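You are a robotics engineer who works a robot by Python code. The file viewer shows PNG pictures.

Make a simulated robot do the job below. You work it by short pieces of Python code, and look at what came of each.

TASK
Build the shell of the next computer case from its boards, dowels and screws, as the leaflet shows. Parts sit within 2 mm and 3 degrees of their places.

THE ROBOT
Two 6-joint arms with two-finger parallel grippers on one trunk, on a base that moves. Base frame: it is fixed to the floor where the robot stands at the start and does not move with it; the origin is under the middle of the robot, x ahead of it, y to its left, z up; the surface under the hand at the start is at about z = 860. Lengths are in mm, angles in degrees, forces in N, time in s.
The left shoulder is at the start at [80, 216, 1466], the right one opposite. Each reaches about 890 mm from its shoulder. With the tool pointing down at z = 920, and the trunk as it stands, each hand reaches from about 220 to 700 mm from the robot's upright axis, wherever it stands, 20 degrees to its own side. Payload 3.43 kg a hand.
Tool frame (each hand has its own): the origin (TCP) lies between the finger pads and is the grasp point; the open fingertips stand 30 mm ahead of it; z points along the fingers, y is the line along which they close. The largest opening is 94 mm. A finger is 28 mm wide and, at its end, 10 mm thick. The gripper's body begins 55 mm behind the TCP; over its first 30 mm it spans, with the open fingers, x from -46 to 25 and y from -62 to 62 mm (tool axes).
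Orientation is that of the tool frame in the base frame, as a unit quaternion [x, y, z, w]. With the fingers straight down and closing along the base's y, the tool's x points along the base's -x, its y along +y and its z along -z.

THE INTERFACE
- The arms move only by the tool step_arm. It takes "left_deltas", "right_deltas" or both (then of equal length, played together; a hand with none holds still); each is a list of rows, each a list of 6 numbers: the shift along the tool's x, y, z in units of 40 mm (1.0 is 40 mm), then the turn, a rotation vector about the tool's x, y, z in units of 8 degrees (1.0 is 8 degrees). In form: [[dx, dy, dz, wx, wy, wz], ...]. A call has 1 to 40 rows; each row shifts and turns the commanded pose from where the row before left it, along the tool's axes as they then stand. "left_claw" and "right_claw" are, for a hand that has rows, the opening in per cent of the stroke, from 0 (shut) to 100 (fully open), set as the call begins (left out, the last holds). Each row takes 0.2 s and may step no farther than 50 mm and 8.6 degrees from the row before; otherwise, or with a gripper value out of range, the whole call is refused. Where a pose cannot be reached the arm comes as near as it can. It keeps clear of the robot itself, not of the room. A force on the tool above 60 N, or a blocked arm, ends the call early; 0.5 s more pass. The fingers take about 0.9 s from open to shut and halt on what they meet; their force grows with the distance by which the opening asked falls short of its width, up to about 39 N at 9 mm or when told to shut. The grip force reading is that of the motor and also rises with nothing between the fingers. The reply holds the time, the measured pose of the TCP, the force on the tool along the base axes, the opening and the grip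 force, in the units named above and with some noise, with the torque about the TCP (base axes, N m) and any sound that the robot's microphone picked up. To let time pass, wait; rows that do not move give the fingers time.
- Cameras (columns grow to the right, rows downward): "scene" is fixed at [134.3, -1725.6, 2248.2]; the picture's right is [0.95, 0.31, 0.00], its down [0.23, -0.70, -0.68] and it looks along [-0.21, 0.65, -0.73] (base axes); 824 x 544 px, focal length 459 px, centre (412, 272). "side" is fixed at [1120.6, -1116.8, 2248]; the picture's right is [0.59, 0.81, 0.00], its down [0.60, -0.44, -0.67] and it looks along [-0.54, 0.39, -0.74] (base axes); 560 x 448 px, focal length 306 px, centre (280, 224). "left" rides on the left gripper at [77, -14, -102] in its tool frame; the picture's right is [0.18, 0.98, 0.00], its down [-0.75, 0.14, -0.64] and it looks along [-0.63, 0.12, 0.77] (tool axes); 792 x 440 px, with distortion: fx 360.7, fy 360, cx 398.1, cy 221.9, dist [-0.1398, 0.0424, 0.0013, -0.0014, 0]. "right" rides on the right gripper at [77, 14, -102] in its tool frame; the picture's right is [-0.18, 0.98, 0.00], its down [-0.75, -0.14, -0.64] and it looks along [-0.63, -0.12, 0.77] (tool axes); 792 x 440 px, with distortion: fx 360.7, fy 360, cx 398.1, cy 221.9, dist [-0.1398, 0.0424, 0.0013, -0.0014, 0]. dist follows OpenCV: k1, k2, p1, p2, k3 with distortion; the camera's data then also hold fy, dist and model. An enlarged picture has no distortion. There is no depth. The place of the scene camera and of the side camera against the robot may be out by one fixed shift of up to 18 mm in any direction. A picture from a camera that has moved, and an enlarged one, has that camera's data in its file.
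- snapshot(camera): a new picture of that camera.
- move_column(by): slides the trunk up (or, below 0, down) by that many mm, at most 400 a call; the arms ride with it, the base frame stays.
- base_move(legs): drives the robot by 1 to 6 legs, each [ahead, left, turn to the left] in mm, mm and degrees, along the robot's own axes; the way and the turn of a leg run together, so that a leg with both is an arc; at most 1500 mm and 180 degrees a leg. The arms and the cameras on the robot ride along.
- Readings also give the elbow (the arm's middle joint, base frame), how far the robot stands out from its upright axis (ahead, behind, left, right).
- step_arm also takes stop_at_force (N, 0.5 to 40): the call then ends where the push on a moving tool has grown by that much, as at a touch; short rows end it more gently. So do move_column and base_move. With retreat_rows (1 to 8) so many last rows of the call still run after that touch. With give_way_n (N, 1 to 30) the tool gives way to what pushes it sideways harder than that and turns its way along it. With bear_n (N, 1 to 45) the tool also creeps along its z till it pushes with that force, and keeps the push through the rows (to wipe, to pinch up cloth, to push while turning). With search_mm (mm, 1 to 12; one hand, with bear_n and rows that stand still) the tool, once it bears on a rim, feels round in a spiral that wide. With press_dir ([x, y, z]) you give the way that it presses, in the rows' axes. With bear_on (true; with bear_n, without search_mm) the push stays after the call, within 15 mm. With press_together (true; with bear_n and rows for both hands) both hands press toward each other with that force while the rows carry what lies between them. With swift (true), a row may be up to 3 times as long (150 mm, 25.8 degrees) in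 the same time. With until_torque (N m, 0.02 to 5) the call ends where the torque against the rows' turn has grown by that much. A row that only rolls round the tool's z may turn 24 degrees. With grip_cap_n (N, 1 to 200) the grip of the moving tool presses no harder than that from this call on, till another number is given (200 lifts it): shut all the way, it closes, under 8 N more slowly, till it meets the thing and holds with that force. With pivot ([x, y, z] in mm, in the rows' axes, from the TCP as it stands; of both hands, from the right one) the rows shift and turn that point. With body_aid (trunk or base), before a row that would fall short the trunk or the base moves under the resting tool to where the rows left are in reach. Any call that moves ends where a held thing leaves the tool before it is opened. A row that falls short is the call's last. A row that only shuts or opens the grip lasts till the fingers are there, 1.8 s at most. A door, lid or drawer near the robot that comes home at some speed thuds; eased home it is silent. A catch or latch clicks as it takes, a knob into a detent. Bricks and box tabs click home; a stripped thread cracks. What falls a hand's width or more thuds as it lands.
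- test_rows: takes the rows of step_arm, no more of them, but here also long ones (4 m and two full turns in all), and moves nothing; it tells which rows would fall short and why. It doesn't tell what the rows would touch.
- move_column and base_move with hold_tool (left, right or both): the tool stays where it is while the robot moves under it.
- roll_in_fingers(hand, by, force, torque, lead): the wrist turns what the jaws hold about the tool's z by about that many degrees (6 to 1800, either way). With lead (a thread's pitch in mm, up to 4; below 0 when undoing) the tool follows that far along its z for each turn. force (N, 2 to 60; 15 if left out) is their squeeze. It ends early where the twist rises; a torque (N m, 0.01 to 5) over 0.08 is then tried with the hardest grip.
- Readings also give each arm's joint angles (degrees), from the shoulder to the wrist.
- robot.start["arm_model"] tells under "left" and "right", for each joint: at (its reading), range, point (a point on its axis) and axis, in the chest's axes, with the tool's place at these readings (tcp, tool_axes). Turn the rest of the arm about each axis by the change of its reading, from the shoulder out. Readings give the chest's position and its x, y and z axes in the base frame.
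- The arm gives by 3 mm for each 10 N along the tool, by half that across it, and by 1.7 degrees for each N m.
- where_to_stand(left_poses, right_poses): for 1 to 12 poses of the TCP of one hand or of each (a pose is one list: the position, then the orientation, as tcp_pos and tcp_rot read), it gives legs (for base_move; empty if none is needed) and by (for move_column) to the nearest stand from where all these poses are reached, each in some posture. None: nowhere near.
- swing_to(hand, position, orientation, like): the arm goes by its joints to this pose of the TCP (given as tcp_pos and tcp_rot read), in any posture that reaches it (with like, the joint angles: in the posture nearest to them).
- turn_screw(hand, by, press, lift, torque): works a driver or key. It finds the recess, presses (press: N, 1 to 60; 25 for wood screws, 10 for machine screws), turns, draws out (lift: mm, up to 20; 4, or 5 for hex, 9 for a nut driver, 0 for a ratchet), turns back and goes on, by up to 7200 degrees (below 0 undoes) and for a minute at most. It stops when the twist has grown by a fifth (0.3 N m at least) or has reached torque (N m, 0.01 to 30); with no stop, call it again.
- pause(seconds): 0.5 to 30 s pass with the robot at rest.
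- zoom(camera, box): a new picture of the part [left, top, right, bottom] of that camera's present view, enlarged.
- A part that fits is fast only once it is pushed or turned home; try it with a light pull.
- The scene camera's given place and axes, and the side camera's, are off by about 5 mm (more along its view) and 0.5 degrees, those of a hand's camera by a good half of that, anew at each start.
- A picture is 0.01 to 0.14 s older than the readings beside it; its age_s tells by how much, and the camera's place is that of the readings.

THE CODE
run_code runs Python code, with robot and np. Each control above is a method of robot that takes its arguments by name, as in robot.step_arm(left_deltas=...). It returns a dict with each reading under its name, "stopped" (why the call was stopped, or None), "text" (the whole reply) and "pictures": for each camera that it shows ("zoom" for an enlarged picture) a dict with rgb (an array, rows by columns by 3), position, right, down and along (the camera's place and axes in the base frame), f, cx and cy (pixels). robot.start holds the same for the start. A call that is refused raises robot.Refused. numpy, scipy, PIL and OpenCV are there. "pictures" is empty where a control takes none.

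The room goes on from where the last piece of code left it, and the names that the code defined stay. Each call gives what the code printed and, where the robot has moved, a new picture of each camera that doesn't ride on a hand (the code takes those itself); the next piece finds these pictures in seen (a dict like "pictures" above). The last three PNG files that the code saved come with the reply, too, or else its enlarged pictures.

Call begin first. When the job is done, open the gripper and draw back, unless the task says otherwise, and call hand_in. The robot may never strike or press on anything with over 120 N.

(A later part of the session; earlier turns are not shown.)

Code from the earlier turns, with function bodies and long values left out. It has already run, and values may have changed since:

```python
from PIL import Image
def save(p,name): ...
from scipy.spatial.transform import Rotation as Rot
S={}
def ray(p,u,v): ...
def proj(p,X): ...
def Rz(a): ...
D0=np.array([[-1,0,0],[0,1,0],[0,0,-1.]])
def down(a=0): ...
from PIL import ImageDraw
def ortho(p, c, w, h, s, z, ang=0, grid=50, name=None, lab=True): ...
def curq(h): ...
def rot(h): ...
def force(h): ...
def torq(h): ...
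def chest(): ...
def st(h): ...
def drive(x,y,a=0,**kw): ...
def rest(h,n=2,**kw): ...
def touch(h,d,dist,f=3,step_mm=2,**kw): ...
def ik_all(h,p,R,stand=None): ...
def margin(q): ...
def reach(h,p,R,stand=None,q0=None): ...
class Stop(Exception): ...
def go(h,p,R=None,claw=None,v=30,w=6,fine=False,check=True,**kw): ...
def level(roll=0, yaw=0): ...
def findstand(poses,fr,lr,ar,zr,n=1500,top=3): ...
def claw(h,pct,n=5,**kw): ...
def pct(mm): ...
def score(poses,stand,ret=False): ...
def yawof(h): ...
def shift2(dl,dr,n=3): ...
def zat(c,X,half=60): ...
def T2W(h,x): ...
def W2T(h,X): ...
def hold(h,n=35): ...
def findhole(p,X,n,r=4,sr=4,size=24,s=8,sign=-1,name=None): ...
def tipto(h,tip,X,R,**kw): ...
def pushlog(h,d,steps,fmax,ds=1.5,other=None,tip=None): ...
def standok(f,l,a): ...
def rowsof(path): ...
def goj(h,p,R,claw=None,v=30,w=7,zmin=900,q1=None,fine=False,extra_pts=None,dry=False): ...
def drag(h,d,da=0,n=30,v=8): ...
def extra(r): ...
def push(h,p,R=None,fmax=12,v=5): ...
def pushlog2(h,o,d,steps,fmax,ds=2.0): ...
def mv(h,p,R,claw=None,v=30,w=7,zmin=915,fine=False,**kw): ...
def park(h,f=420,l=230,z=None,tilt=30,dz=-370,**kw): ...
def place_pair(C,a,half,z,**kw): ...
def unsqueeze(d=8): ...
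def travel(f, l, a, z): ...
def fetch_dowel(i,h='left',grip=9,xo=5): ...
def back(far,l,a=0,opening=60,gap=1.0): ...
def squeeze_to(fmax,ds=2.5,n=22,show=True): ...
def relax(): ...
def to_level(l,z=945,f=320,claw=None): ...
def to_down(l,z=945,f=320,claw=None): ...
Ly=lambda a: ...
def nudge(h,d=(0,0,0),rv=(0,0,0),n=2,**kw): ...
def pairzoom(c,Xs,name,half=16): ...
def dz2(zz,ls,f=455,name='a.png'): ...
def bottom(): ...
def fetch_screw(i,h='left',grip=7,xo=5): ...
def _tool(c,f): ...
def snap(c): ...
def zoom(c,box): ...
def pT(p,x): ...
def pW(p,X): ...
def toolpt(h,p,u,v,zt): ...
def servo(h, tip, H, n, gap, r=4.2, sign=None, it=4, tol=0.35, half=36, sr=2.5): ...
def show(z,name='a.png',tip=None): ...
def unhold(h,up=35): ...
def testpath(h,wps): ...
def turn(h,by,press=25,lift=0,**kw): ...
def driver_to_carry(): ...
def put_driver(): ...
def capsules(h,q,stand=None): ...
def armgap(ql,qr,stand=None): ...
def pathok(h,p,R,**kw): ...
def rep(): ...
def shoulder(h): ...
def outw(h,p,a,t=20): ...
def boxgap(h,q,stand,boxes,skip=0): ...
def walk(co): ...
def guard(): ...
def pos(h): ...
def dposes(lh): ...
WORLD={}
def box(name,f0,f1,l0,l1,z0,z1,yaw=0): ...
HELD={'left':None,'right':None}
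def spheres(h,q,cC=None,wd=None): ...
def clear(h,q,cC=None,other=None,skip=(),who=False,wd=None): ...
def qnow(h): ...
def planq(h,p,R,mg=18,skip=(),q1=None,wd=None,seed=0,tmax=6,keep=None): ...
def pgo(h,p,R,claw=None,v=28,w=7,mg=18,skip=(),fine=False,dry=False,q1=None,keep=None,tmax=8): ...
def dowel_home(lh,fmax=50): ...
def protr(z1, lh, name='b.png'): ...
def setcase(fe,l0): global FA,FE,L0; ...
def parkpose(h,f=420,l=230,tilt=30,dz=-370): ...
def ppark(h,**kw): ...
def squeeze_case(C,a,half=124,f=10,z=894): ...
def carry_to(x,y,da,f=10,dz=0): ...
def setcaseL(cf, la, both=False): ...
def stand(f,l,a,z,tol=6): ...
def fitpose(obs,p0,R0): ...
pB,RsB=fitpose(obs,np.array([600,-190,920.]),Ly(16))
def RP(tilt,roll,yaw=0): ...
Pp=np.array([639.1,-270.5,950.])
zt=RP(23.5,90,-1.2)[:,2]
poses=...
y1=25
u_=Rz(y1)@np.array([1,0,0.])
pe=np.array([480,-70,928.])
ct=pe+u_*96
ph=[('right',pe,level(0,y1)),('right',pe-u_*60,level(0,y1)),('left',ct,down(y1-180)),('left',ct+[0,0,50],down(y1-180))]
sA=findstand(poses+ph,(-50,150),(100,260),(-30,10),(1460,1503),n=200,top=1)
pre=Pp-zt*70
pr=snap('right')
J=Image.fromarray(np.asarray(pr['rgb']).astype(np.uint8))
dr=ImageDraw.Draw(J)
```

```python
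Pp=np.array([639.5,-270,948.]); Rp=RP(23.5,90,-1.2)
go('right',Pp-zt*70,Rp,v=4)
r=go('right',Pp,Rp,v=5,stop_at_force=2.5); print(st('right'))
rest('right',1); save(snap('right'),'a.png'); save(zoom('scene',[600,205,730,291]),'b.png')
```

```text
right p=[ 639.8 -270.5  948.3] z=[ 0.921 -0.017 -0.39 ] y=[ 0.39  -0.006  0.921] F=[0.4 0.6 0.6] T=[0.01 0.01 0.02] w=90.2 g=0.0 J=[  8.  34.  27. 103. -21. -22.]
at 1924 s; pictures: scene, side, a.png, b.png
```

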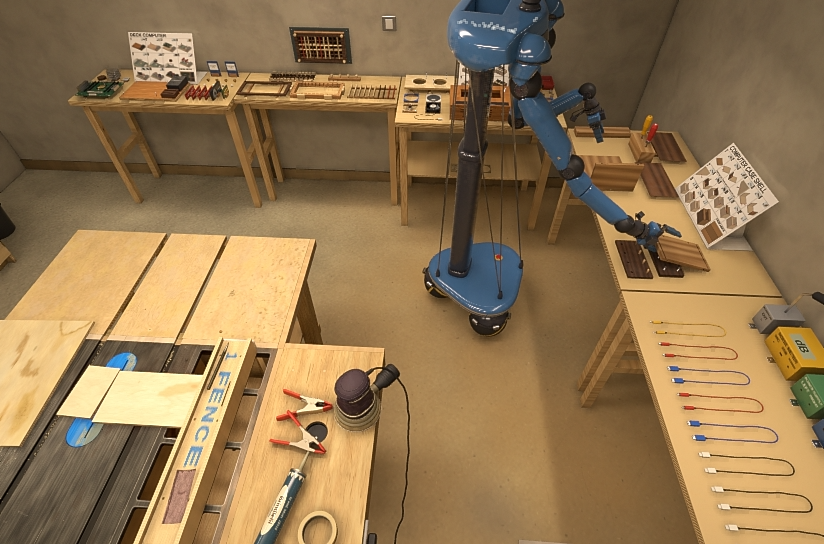

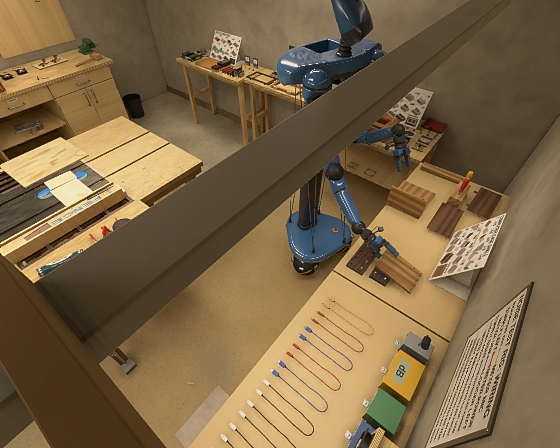

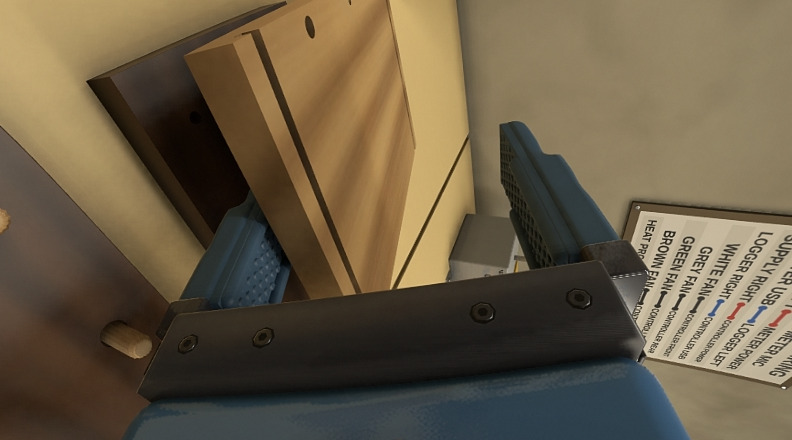

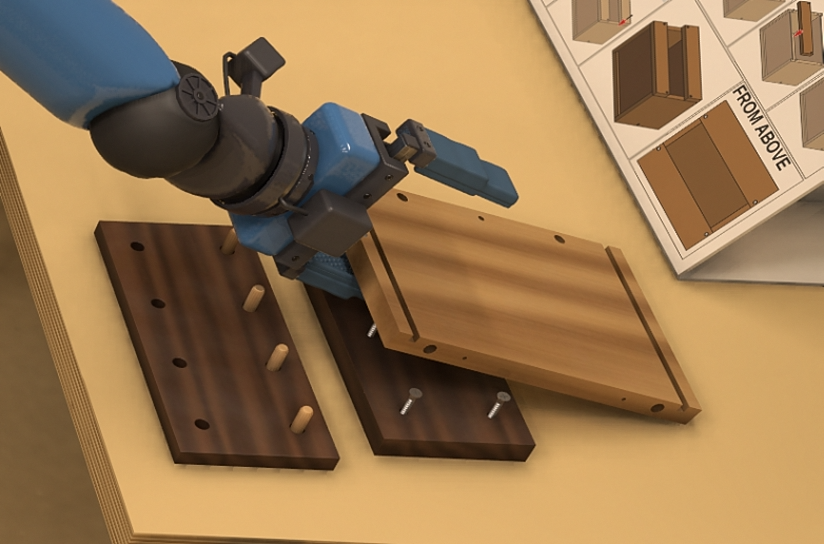

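```python
for w_ in (78,66,54,42,30,21):
    claw('right',pct(w_),3); print(w_,force('right').round(1),torq('right').round(2),S['right_width'])
claw('right',0,5); print(st('right'))
save(snap('right'),'a.png'); save(zoom('scene',[600,205,730,291]),'b.png')
```

```text
78 [-0.2 -0.5 -2. ] [-0.01 -0.05  0.  ] 78.5
66 [ 0.2 -0.1 -1. ] [-0.05 -0.02 -0.02] 66.7
54 [-0.9  0.5 -1.6] [-0.   -0.04 -0.02] 53.8
42 [ 0.1 -0.4 -0.8] [ 0.02 -0.01  0.  ] 41.8
30 [-0.1 -0.2 -1.6] [ 0.   -0.06  0.  ] 30.3
21 [-0.4 -0.5 -0.4] [ 0.01 -0.02 -0.02] 21.0
right p=[ 639.4 -270.6  948.2] z=[ 0.921 -0.016 -0.389] y=[ 0.389 -0.007  0.921] F=[-0.2 -0.6  0.8] T=[ 0.03 -0.08 -0.02] w=19.2 g=38.9 J=[  8.  34.  27. 103. -21. -22.]
at 1933 s; pictures: scene, side, a.png, b.png
```

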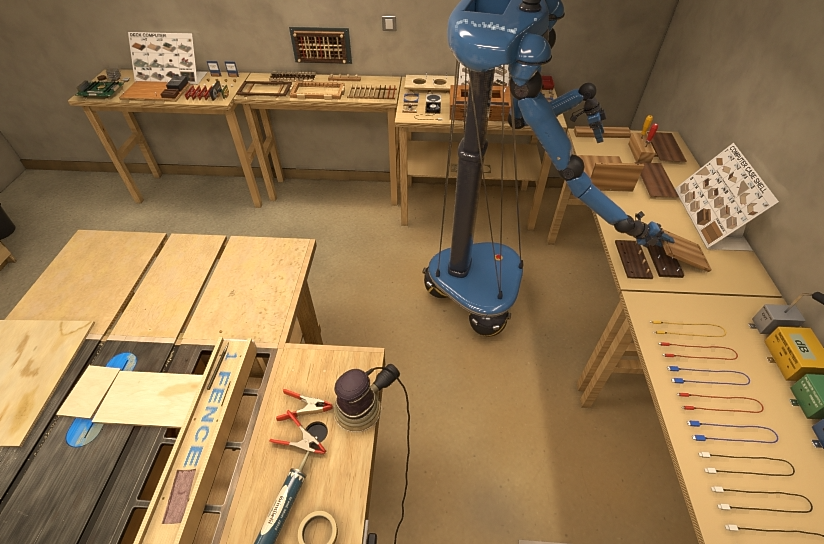

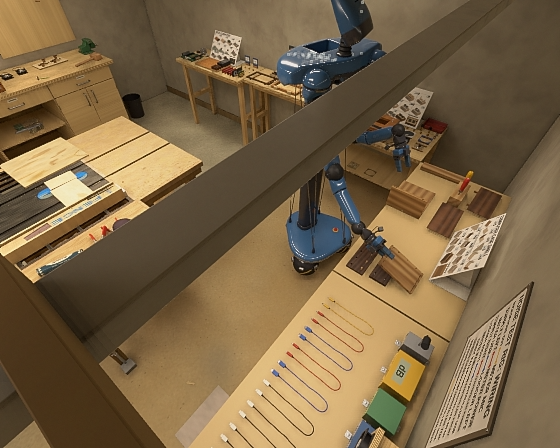

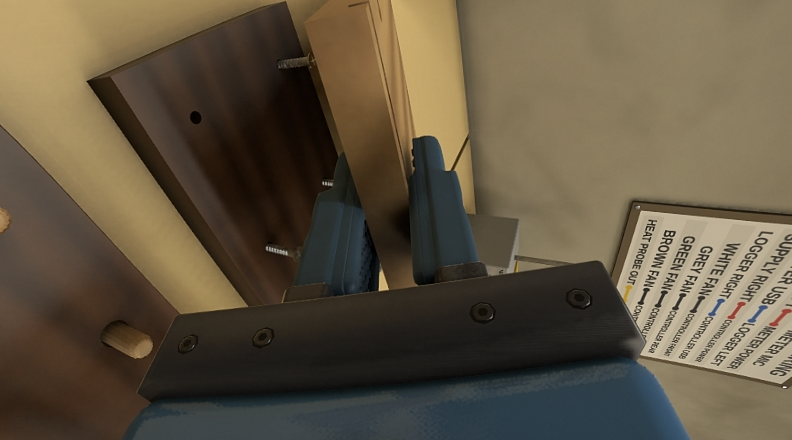

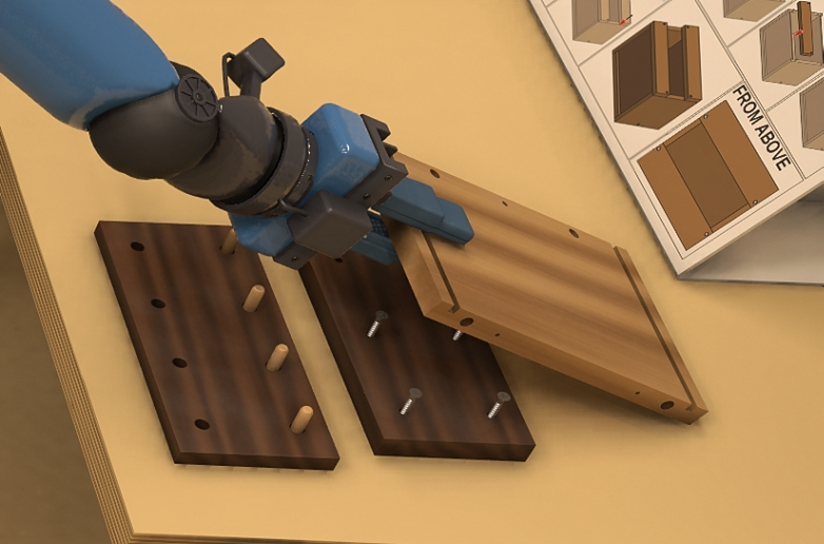

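```python
rest('right',3); print(st('right'))
zr=zoom('right',[220,60,580,300]); save(zr,'a.png')
save(zoom('side',[350,230,430,294]),'b.png'); save(zoom('scene',[635,220,695,260]),'c.png')
```

```text
right p=[ 639.4 -270.6  948.2] z=[ 0.921 -0.016 -0.389] y=[ 0.389 -0.007  0.921] F=[-0.4 -0.6  0.7] T=[ 0.01 -0.09  0.03] w=19.2 g=39.5 J=[  8.  34.  27. 103. -21. -22.]
at 1934 s; pictures: scene, side, a.png, b.png, c.png
```

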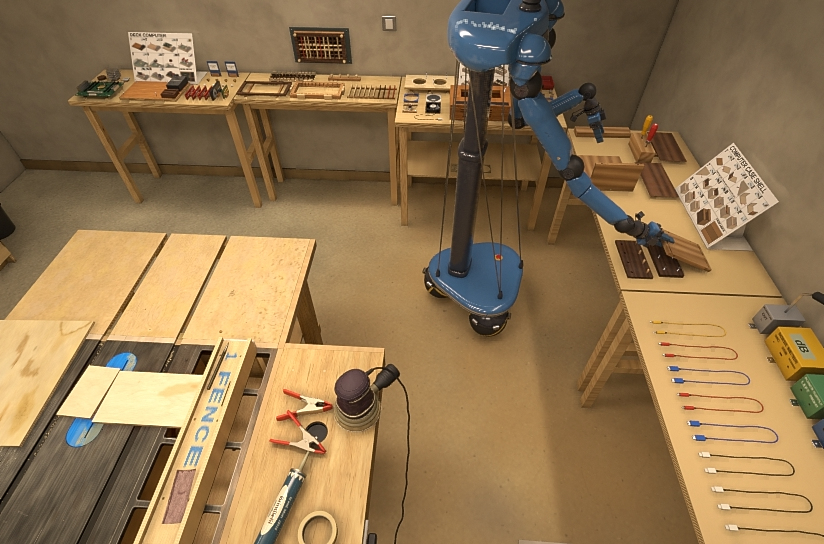

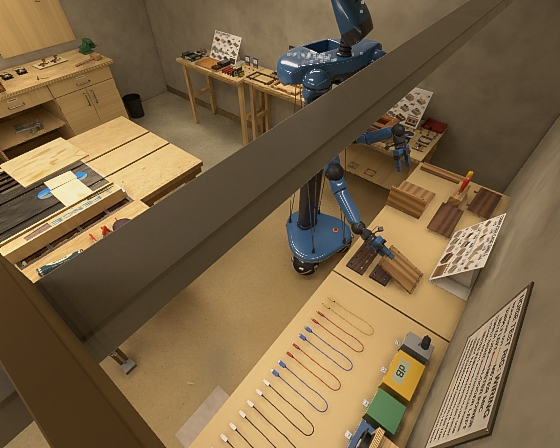

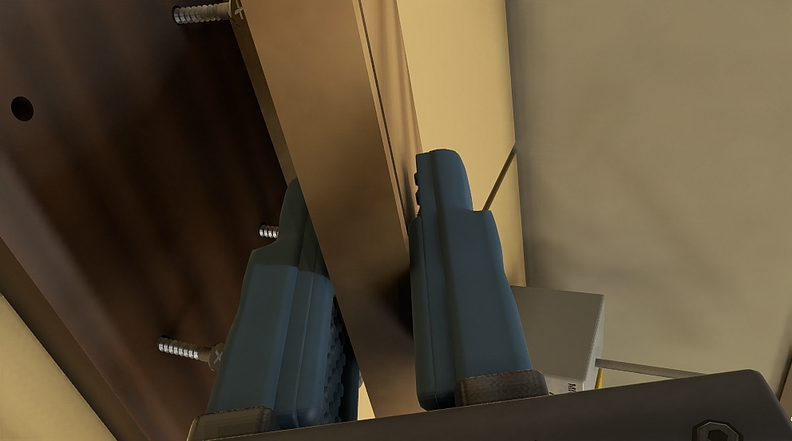

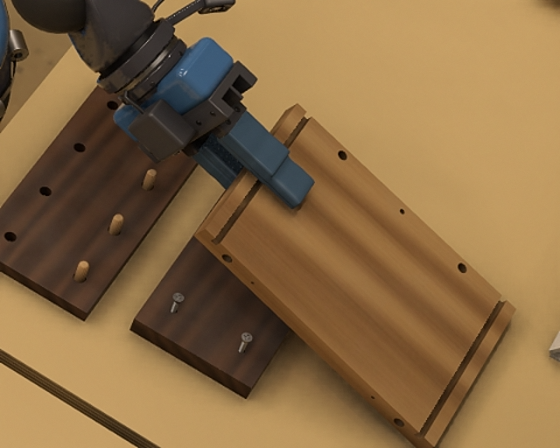

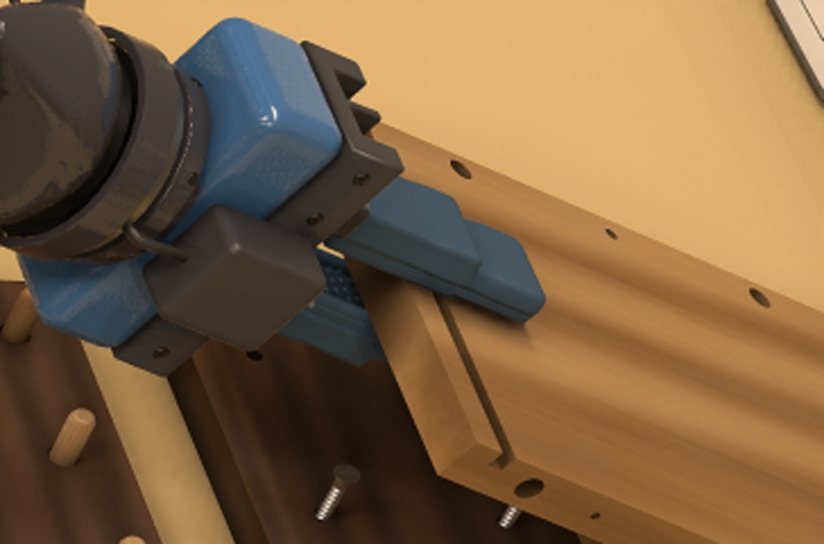

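```python
def rayT(p,u,v):
    o,d=ray(p,u,v); return pW(p,o),p['tool'][1].T@d
for nm,pts_ in dict(low=[(245,0),(297,178),(360,385)],up=[(353,0),(380,138),(405,265)],groove=[(362,0),(385,130)],farup=[(395,0),(415,150)],upfinger=[(416,155),(411,230),(417,400)],lowfinger=[(333,290),(352,400)]).items():
    for uu,vv in pts_:
        o,d=rayT(zr,uu,vv); print(nm,o.round(1),'dy/dz',round(d[1]/d[2],4),'dx/dz',round(d[0]/d[2],3))
```

```text
low [  80.4   16.1 -105.8] dy/dz -0.2537 dx/dz -0.204
low [  80.4   16.1 -105.8] dy/dz -0.2623 dx/dz -0.504
low [  80.4   16.1 -105.8] dy/dz -0.2722 dx/dz -1.057
up [  80.4   16.1 -105.8] dy/dz -0.096 dx/dz -0.235
up [  80.4   16.1 -105.8] dy/dz -0.1009 dx/dz -0.458
up [  80.4   16.1 -105.8] dy/dz -0.1066 dx/dz -0.733
groove [  80.4   16.1 -105.8] dy/dz -0.0829 dx/dz -0.237
groove [  80.4   16.1 -105.8] dy/dz -0.0896 dx/dz -0.445
farup [  80.4   16.1 -105.8] dy/dz -0.0346 dx/dz -0.247
farup [  80.4   16.1 -105.8] dy/dz -0.0457 dx/dz -0.491
upfinger [  80.4   16.1 -105.8] dy/dz -0.0455 dx/dz -0.501
upfinger [  80.4   16.1 -105.8] dy/dz -0.0807 dx/dz -0.653
upfinger [  80.4   16.1 -105.8] dy/dz -0.1495 dx/dz -1.136
lowfinger [  80.4   16.1 -105.8] dy/dz -0.2631 dx/dz -0.766
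lowfinger [  80.4   16.1 -105.8] dy/dz -0.3027 dx/dz -1.105
at 1934 s; pictures: none, as the robot has not moved
```

```python
go('right',pos('right')+[-2,0,25],RP(21,90,-1.2),v=5,w=1); rest('right',2); print(st('right'))
go('right',[615,-255,1012],RP(12,90,0),v=10,w=2); rest('right',2); print(st('right'))
save(snap('right'),'a.png'); save(zoom('scene',[600,195,730,281]),'b.png')
```

```text
right p=[ 638.1 -268.9  972.3] z=[ 0.931 -0.024 -0.364] y=[ 0.364 -0.007  0.932] F=[-0.4 -0.3 -3.7] T=[ 0.04  0.3  -0.01] w=19.2 g=39.0 J=[  8.  28.  42.  84. -20.  -2.]
right p=[ 615.5 -255.9 1012.8] z=[ 0.978 -0.002 -0.21 ] y=[0.21  0.003 0.978] F=[-0.1 -0.2 -2.5] T=[ 0.    0.34 -0.02] w=19.2 g=39.0 J=[  8.  19.  58.  91. -23.  -6.]
at 1939 s; pictures: scene, side, a.png, b.png
```

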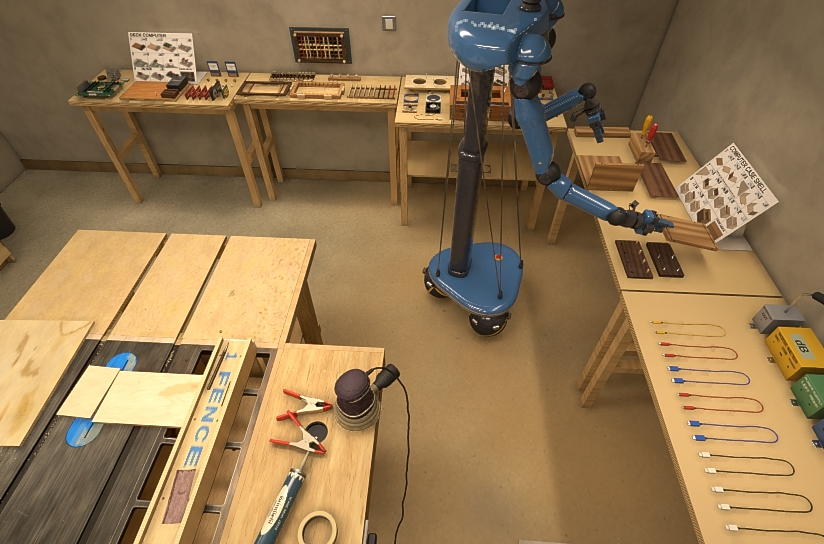

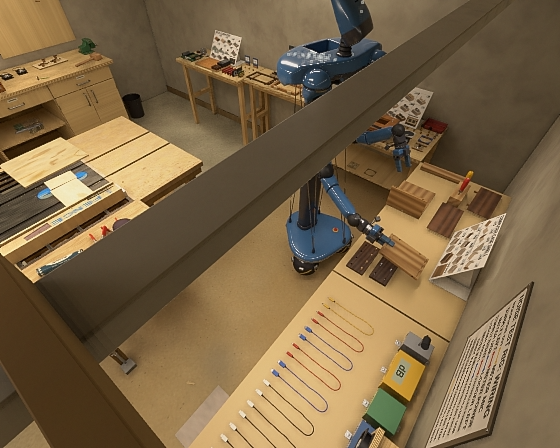

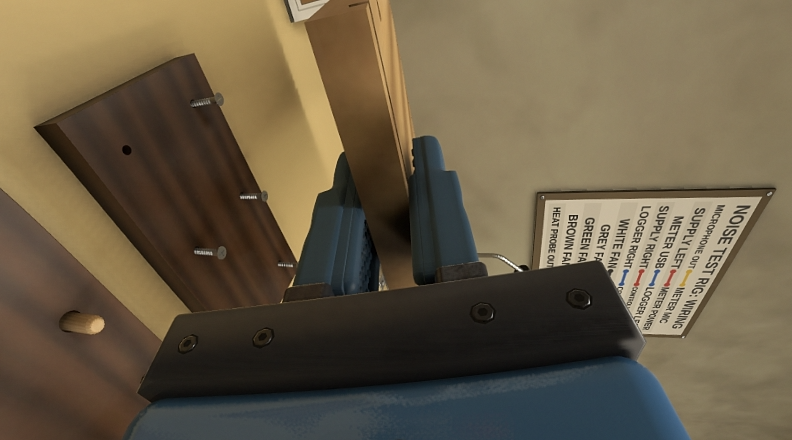

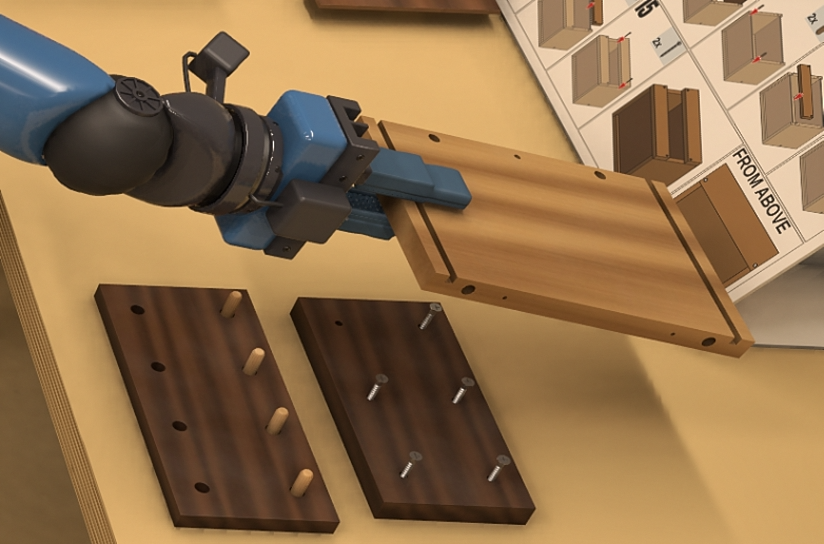

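```python
del WORLD['sideB']
y1=27; pe=np.array([462,-90,0.])
def rollpose(ph): return np.array([pe[0],pe[1],864+max(68*np.cos(np.radians(ph))+7.5*np.sin(np.radians(ph)),36)]),level(ph,y1)
wps=[([520,-150,1000],RP(6,90,15)),([470,-95,950],RP(0,90,y1))]+[rollpose(ph) for ph in(90,75,60,45,30,15,0)]
print(testpath('right',wps))
q=qnow('right'); 
for p_,R in wps:
    q=reach('right',np.array(p_,float),R,q0=q); print(q.round(),clear('right',q,who=True))
```

```text
every row is in reach
[  6.   2.  73. 100. -37. -16.] (np.float64(50.137355420723495), 'trays')
[  6.   2.  59. 113. -54. -37.] (np.float64(34.44484885169027), 'bench')
[  6.  10.  37. 122. -61. -52.] (np.float64(9.394545937407884), 'bench')
[  6.  10.  37. 122. -61. -67.] (np.float64(8.211707533733033), 'bench')
[  6.   8.  40. 121. -60. -80.] (np.float64(12.875014326137602), 'bench')
[  6.   6.  47. 119. -58. -91.] (np.float64(23.66315380272043), 'bench')
[   6.    4.   51.  117.  -57. -103.] (np.float64(32.15509621593932), 'bench')
[   6.    3.   53.  116.  -56. -117.] (np.float64(42.60471334293834), 'bench')
[   6.    3.   54.  116.  -56. -132.] (np.float64(49.07254320791134), 'trays')
at 1939 s; pictures: scene, side
```

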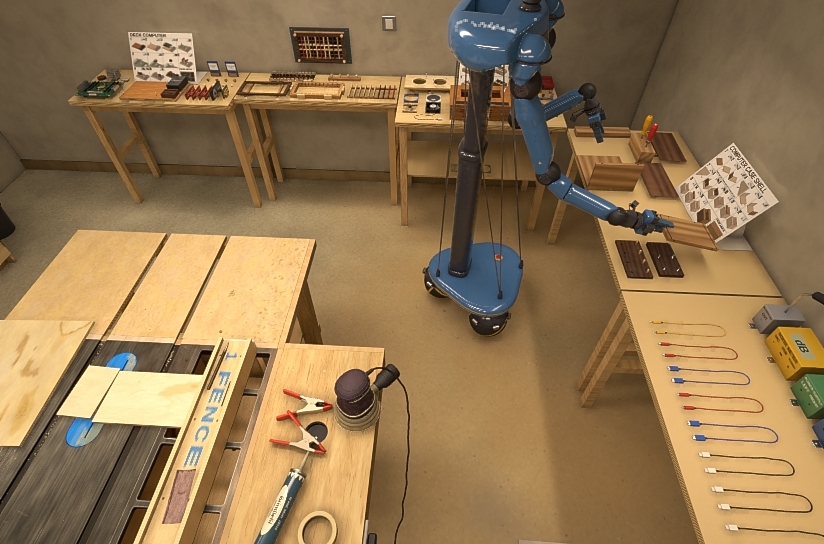

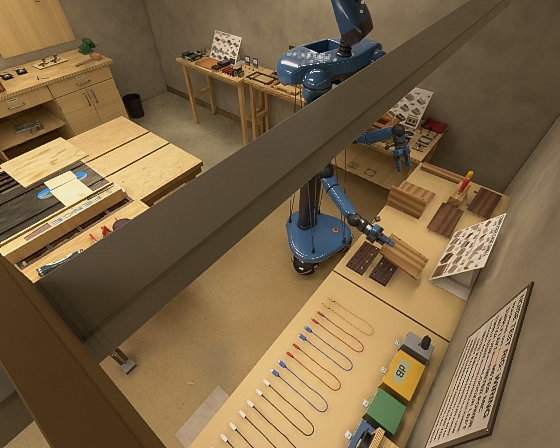

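```python
for k,(p_,R) in enumerate(wps):
    r=go('right',p_,R,v=12 if k<2 else 6,w=3,**({} if k<2 else dict(stop_at_force=6))); print(pos('right').round(1),force('right').round(1),torq('right').round(2),S['right_width'])
    if r['stopped']: break
rest('right',2); print(st('right'))
save(snap('right'),'a.png'); save(zoom('scene',[570,160,700,246]),'b.png')
```

```text
[ 518.9 -151.2  999.8] [ 0.2 -0.4 -4.4] [-0.04  0.34  0.  ] 19.2
[469.  -93.7 950.1] [ 0.7  0.1 -3.2] [-0.15  0.32  0.01] 19.2
[463.8 -91.2 899.1] [ 0.2 -0.3 -4. ] [-0.14  0.31  0.  ] 19.2
[460.4 -89.8 901.2] [ 0.9  1.3 -3.7] [-0.16  0.3   0.01] 19.2
[462.2 -90.1 904.1] [-0.2 -0.  -4.1] [-0.15  0.34  0.02] 19.2
[462.9 -89.8 917.4] [ 0.3  0.  -4.4] [-0.18  0.3   0.01] 19.2
[462.3 -91.1 926.6] [ 0.5 -0.5 -4. ] [-0.15  0.28  0.02] 19.2
[461.8 -89.6 931.2] [-0.6  1.1 -3.1] [-0.13  0.33 -0.03] 19.2
[461.6 -89.8 932.4] [-0.1  0.7 -2.6] [-0.17  0.29  0.  ] 19.2
right p=[461.9 -89.7 932.3] z=[ 0.892  0.452 -0.001] y=[-0.452  0.892 -0.006] F=[-0.4 -0.9 -4.2] T=[-0.16  0.32  0.06] w=19.2 g=39.0 J=[   6.    3.   54.  116.  -56. -132.]
at 1957 s; pictures: scene, side, a.png, b.png
```

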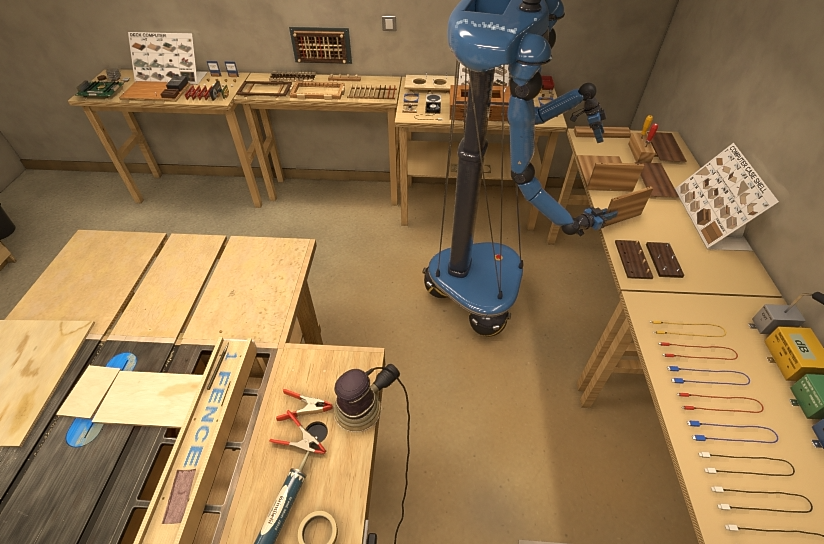

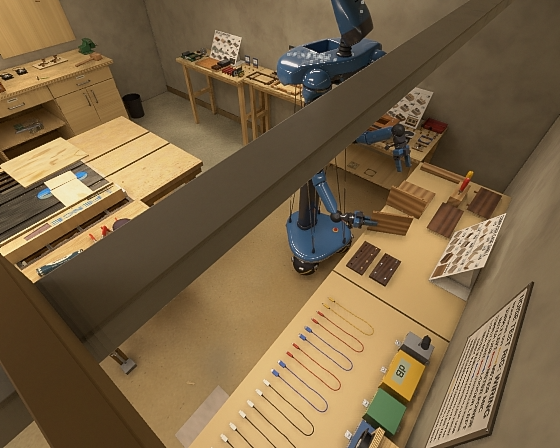

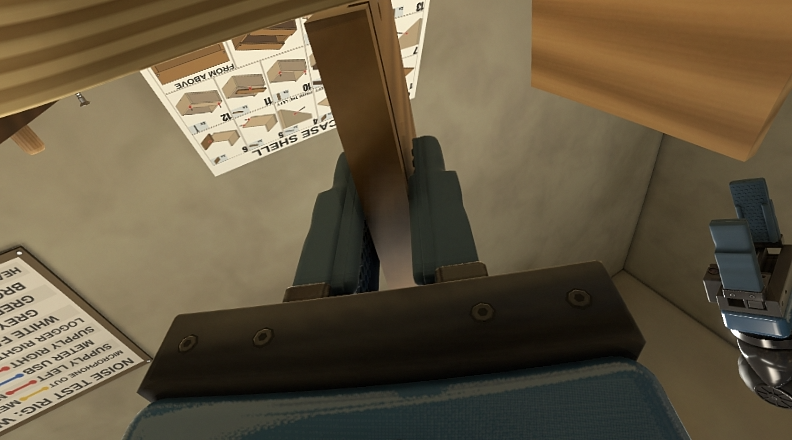

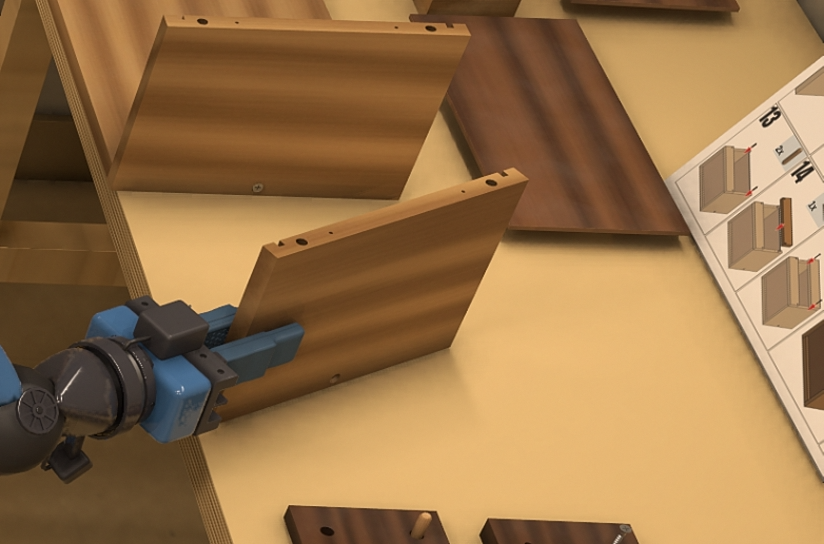

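```python
r=touch('right',[0,0,-1],8,f=2.5,step_mm=0.5); rest('right',2); print(st('right'))
claw('right',pct(23),5); print(st('right'))
u_=rot('right')[:,2].copy(); u_[2]=0; u_/=np.linalg.norm(u_); y1=np.degrees(np.arctan2(u_[1],u_[0])); ct=pos('right')+u_*97.3; ct[2]=996
WORLD['sideB']=(np.array([ct[0],ct[1],935.3]),np.array([110,7.5,75]),Rz(y1))
Rl=down(y1-180)
pgo('left',ct+[0,0,62],Rl,claw=pct(50),fine=True)
pl=snap('left'); ortho(pl,ct[:2],120,280,3,1010.3,ang=y1,grid=20,name='a.png'); print(st('left'),ct@u_,ct@(Rz(90)@u_))
```

```text
>> stopped in row 7 (right hand): touch
right p=[461.6 -88.9 930. ] z=[0.893 0.451 0.005] y=[-0.451  0.893 -0.007] F=[ 1.1  0.4 -2.1] T=[-0.02  0.04 -0.05] w=19.2 g=39.4 J=[   6.    3.   53.  117.  -56. -133.]
right p=[461.5 -88.7 927.3] z=[ 0.891  0.453 -0.003] y=[-0.453  0.891 -0.003] F=[-0.1 -0.2  0. ] T=[ 0.01 -0.    0.01] w=23.3 g=0.0 J=[   6.    3.   53.  117.  -56. -132.]
left p=[ 547.8  -44.3 1058.4] z=[ 0.002 -0.004 -1.   ] y=[ 0.451 -0.893  0.004] F=[0.  0.  0.4] T=[ 0.03 -0.03  0.02] w=50.1 g=0.1 J=[ -26.   40.   60.    0. -100. -112.] 468.44749298732216 -288.2894178585568
at 1966 s; pictures: scene, side, a.png
```

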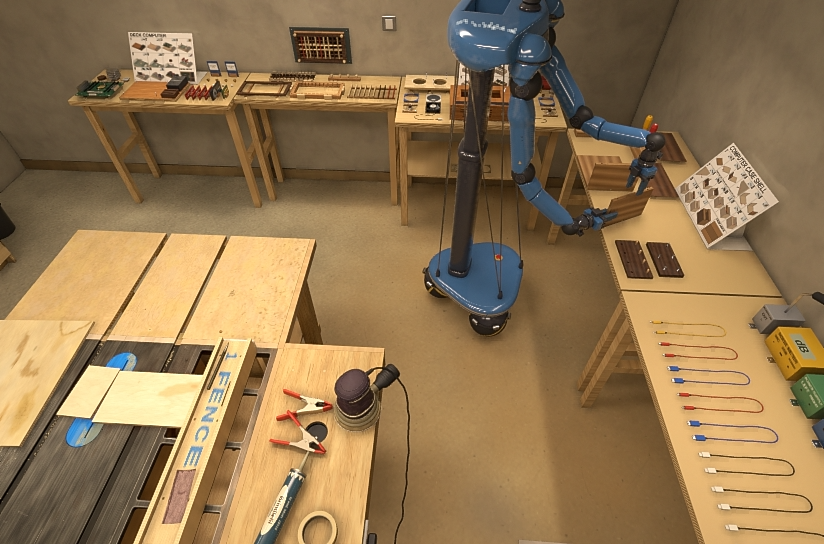

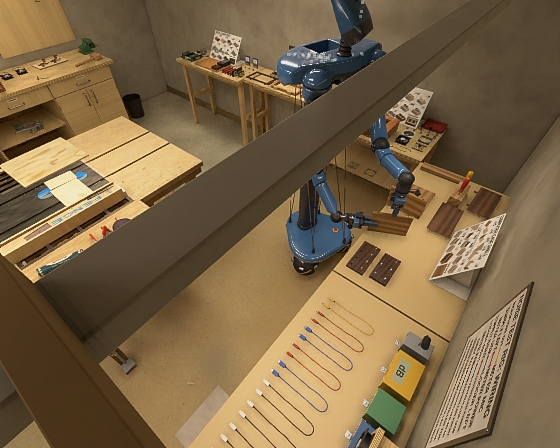

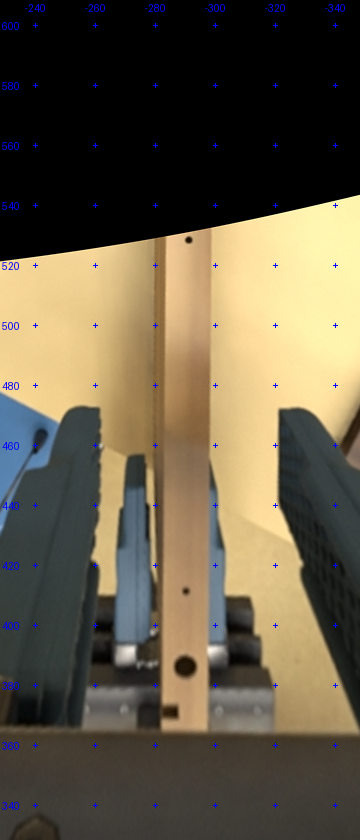

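```python
n_=Rz(90)@u_; ct=470.0*u_-290.5*n_; ct[2]=996; y1b=y1-0.5; Rl=down(y1b-180)
go('left',ct+[0,0,30],Rl,v=8,fine=0.7); go('left',ct,Rl,v=5,fine=0.6)
claw('right',pct(36),3)
claw('left',pct(26),4); claw('left',0,5); print(st('left'))
claw('right',pct(56),3); go('right',pos('right')-u_*80,v=10)
rest('left',2); print(st('left')); zl=zat('left',T2W('left',[-20,0,-14]),130); save(zl,'a.png')
for uu in (58.5,-58.5,-83.5):
    X,rr,I=findhole(snap('left'),T2W('left',[uu,0,-14.3]),[0,0,1],r=4 if abs(uu)>70 else 1.3,sr=2,sign=None); print(uu,W2T('left',X).round(1),round(rr,2))
```

```text
left p=[550.8 -47.3 996.1] z=[-0.003  0.008 -1.   ] y=[ 0.445 -0.895 -0.008] F=[-0.7  0.7  1.5] T=[ 0.06  0.03 -0.02] w=18.9 g=39.0 J=[ -26.   43.   44.   -0.  -87. -112.]
left p=[550.8 -47.3 996.1] z=[-0.003  0.008 -1.   ] y=[ 0.445 -0.895 -0.008] F=[-0.   0.2  0.7] T=[ 0.01 -0.   -0.02] w=18.9 g=39.2 J=[ -26.   43.   44.   -0.  -87. -112.]
58.5 [ 56.7  -0.2 -14.3] 1.22
-58.5 [-60.7  -0.3 -14.3] 1.21
-83.5 [-82.6   1.2 -14.3] 3.85
at 1984 s; pictures: scene, side, a.png
```

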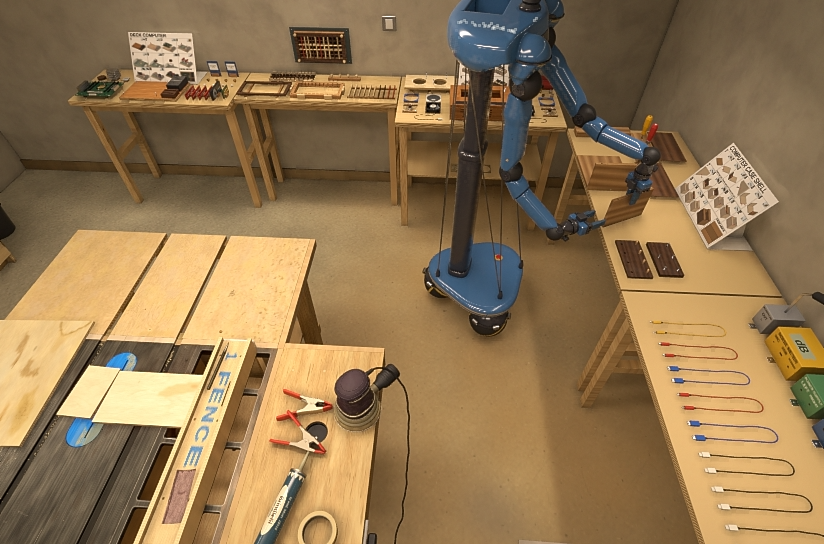

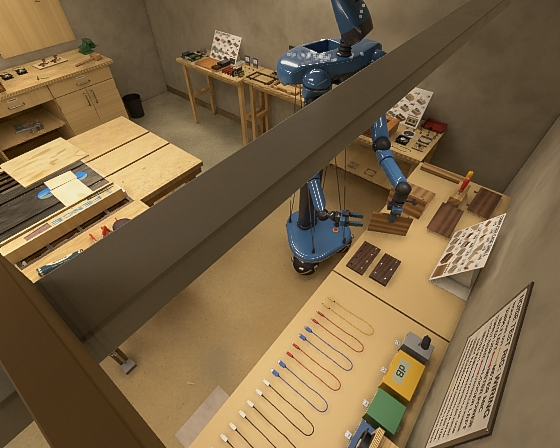

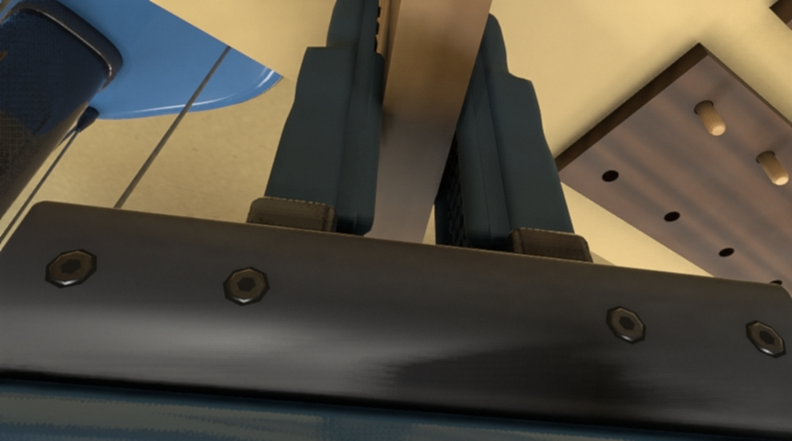

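```python
def heldside(xc=-1.8): return [(xc+x,0,z,9) for x in np.linspace(-102,102,9) for z in(-6,30,65,100,127)]
del WORLD['sideB']; HELD['left']=heldside()
ppark('right')
RK=Rz(90)@Ly(-30)@D0   # right hand backing side A (pointing +l and down)
RLp=Rz(-90)@Ly(-30)@D0
print(RK[:,2])
poses=[('left',np.array(p_,float),down(a_)) for p_,a_ in [([600,-40,1030],-130),([712,-20,1030],-90),([712,330,1030],-90),([620,380,1030],-45),([553,495,1030],0),([553,474,996],0)]]
sP=findstand(poses,(0,200),(-200,300),(-30,30),(1450,1503),n=300,top=1)
poses=[('left',np.array([553,474,996.]),down(0)),('left',np.array([553,495,1030.]),down(0)),('right',np.array([553,145,897.]),RK),('left',np.array([553,510,897.]),RLp),('right',np.array([520,400,960.]),Rz(45)@Ly(-15)@D0)]
sM=findstand(poses,(-100,200),(100,400),(-30,30),(1450,1503),n=300,top=1)
```

```text
right via1 24 rows, tcp box [ 268. -177.  914.] [ 389.  -67. 1127.]
[ 0.     0.5   -0.866]
12.5 [  11.  -20.  -10. 1503.] [[-15, 28, 74, 0, -103, -105], [-9, 52, 31, 0, -83, -71], [24, 47, 41, 0, -88, -104], [32, 30, 71, 0, -101, -67], [46, 30, 71, 0, -101, -37], [44, 27, 69, 0, -97, -35]]
13.5 [  -4.  386.   10. 1503.] [[-25, 31, 64, 0, -95, 15], [-23, 30, 72, 0, -101, 13], [29, 20, 58, 28, -88, -112], [-10, 35, 33, 32, -71, -101], [-15, 8, 90, 5, -84, -20]]
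at 1989 s; pictures: scene, side
```

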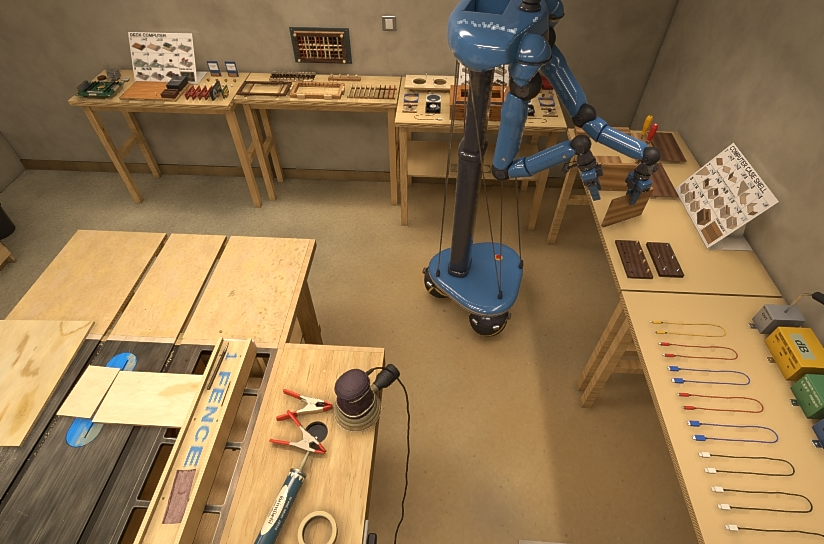

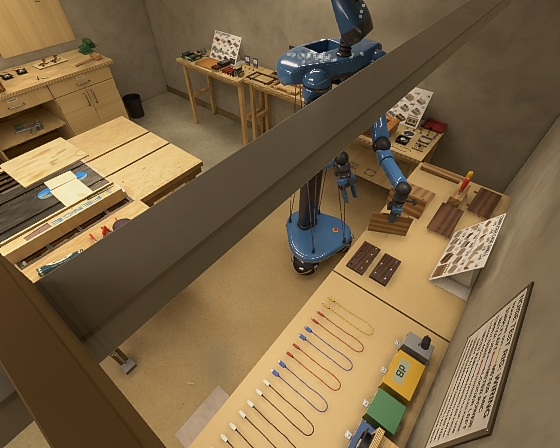

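```python
pw=[('left',np.array(p_,float),down(a_)) for p_,a_ in [([551,-47,1030],-153),([600,-40,1030],-130),([712,-20,1030],-90),([712,330,1030],-90),([620,380,1030],-45),([553,500,1030],0)]]
for s_ in [(40,10,-10,1503),(30,20,-12,1503),(20,0,-10,1503)]: print(s_,[round(score([p_],s_)) for p_ in pw])
go('left',pos('left')+[0,0,10],v=4); go('left',pos('left')+[0,0,25],v=8); print(st('left'))
r=drive(25,10,-12,hold_tool='left'); print(st('left'))
```

```text
(40, 10, -10, 1503) [8, 11, 23, 19, 10, 9]
(30, 20, -12, 1503) [8, 12, 20, 19, 10, 9]
(20, 0, -10, 1503) [8, 12, 15, 23, 12, 12]
left p=[ 551.6  -45.4 1030.9] z=[-0.003  0.008 -1.   ] y=[ 0.445 -0.895 -0.008] F=[-0.3 -0.  -3.7] T=[-0.01  0.02 -0.01] w=18.9 g=39.2 J=[ -26.   42.   53.   -0.  -95. -112.]
drive None  [ 24.5   8.7 -12.2]
left p=[ 549.6  -43.5 1029.3] z=[-0.     0.004 -1.   ] y=[ 0.447 -0.895 -0.004] F=[ 0.2  0.4 -4. ] T=[ 0.    0.01 -0.01] w=18.9 g=39.0 J=[ -20.   20.   89.   -0. -109. -121.]
at 1995 s; pictures: scene, side
```

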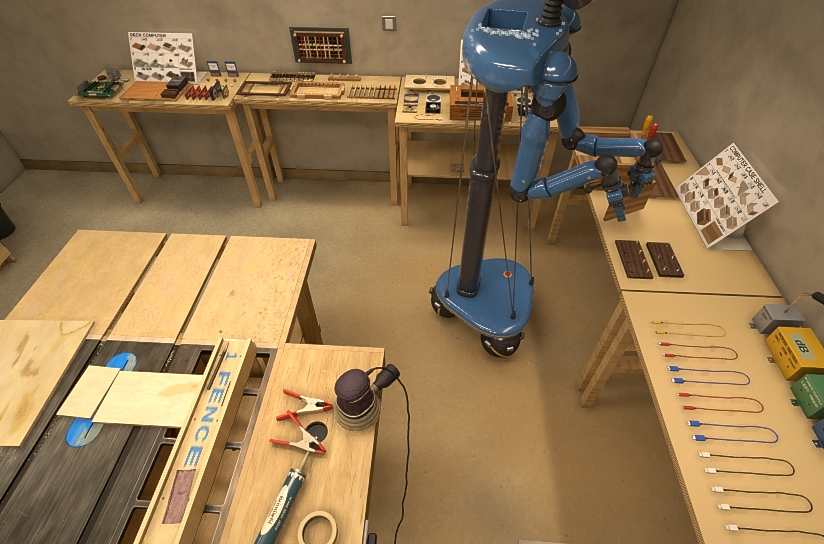

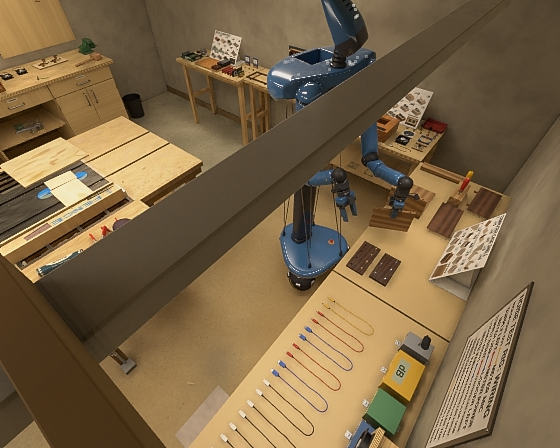

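```python
def linecl(h,wps,skip=(),p0=None,R0=None):
    p0=pos(h) if p0 is None else p0; R0=rot(h) if R0 is None else R0; q=qnow(h); cC=chest(); o='right' if h=='left' else 'left'; oth=spheres(o,curq(o),cC)[:2]; out=[]
    for p,R in wps:
        p=np.array(p,float); rv=Rot.from_matrix(R0.T@R).as_rotvec(); n=max(2,int(max(np.linalg.norm(p-p0)/8,np.degrees(np.linalg.norm(rv))/2))); b=(1e9,''); mm=999
        for t in np.linspace(0,1,n+1)[1:]:
            qs=ik_all(h,p0+(p-p0)*t,R0@Rot.from_rotvec(rv*t).as_matrix())
            if not qs: mm=-99; break
            q=min(qs,key=lambda x:np.abs(x-q).sum()); mm=min(mm,margin(q)); c=clear(h,q,cC,oth,skip,True)
            if c[0]<b[0]: b=c
        out.append((round(float(b[0])),b[1],round(mm))); p0,R0=p,R
    return out
def cgo(h,wps,mn=8,skip=(),**kw):
    o=linecl(h,wps,skip); print('  clearance',o)
    if min(x[0] for x in o)<mn or min(x[2] for x in o)<1: raise Stop('not clear')
    for p,R in wps: go(h,p,R,**kw)
wps=[([610,-35,1034],down(-130)),([708,-10,1036],down(-90)),([708,335,1036],down(-90)),([640,375,1034],down(-50)),([560,420,1034],down(0)),([553,500,1030],down(0))]
cgo('left',wps,mn=10,v=16,w=4); print(st('left'))
```

```text
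clearance [(33, 'bench', 7), (36, 'panel1', 11), (22, 'panel1', 15), (20, 'panel1', 10), (21, 'panel1', 5), (20, 'base', 6)]
left p=[ 554.3  498.1 1030.9] z=[-0.    -0.002 -1.   ] y=[-0.004  1.    -0.002] F=[ 0.4  0.4 -3.3] T=[ 0.01 -0.   -0.02] w=18.9 g=38.4 J=[  48.   24.   82.    0. -106.  -36.]
at 2012 s; pictures: scene, side
```

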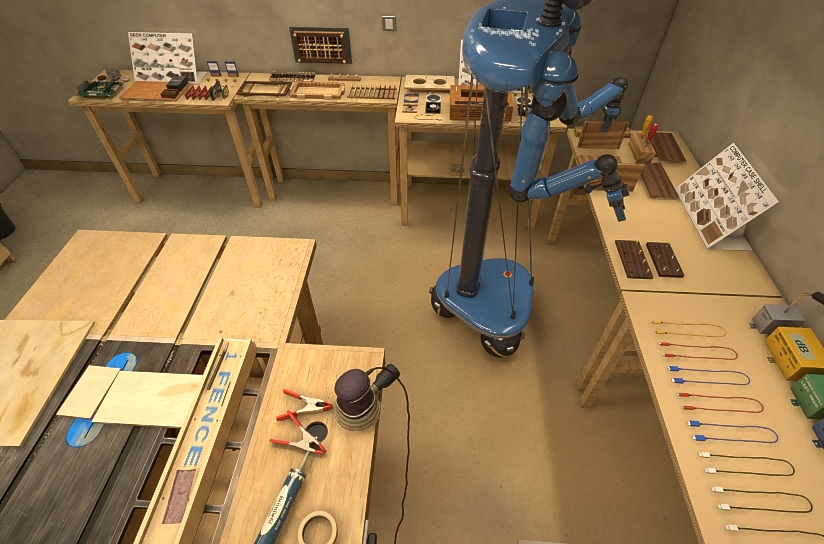

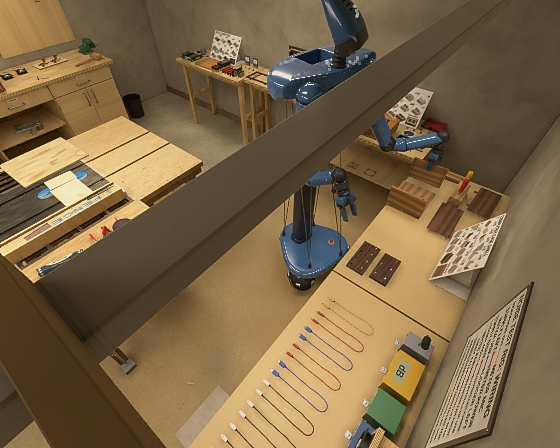

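```python
go('left',[551.5,500,1006],down(0),v=8)
drive(-15,20,0,hold_tool='left'); drive(-10,370,0,hold_tool='left'); drive(0,380,8,hold_tool='left'); print(st('left'))
go('left',[551.5,487,999],down(-0.3),v=6,fine=True)
RV=Rz(90)@Ly(-18)@D0
pgo('right',[540,375,935],RV,claw=0); rest('right',2)
pr=snap('right'); save(pr,'a.png'); print(st('left'))
```

```text
drive None  [-14.3  24.    0.2]
drive None  [ -6.8 372.1  -0.5]
drive None  [  4.3 380.3   7.9]
left p=[ 553.9  498.5 1005.7] z=[-0.002  0.    -1.   ] y=[0.012 1.    0.   ] F=[ 0.3  0.4 -2.8] T=[0.01 0.02 0.03] w=18.9 g=39.2 J=[ -20.   26.   75.    0. -101.   11.]
left p=[551.9 485.2 998.1] z=[ 0.004  0.001 -1.   ] y=[-0.     1.     0.001] F=[-0.3  0.4 -3.7] T=[ 0.    0.01 -0.01] w=18.9 g=39.4 J=[-21.  26.  73.  -0. -99.  13.]
at 2037 s; pictures: scene, side, a.png
```

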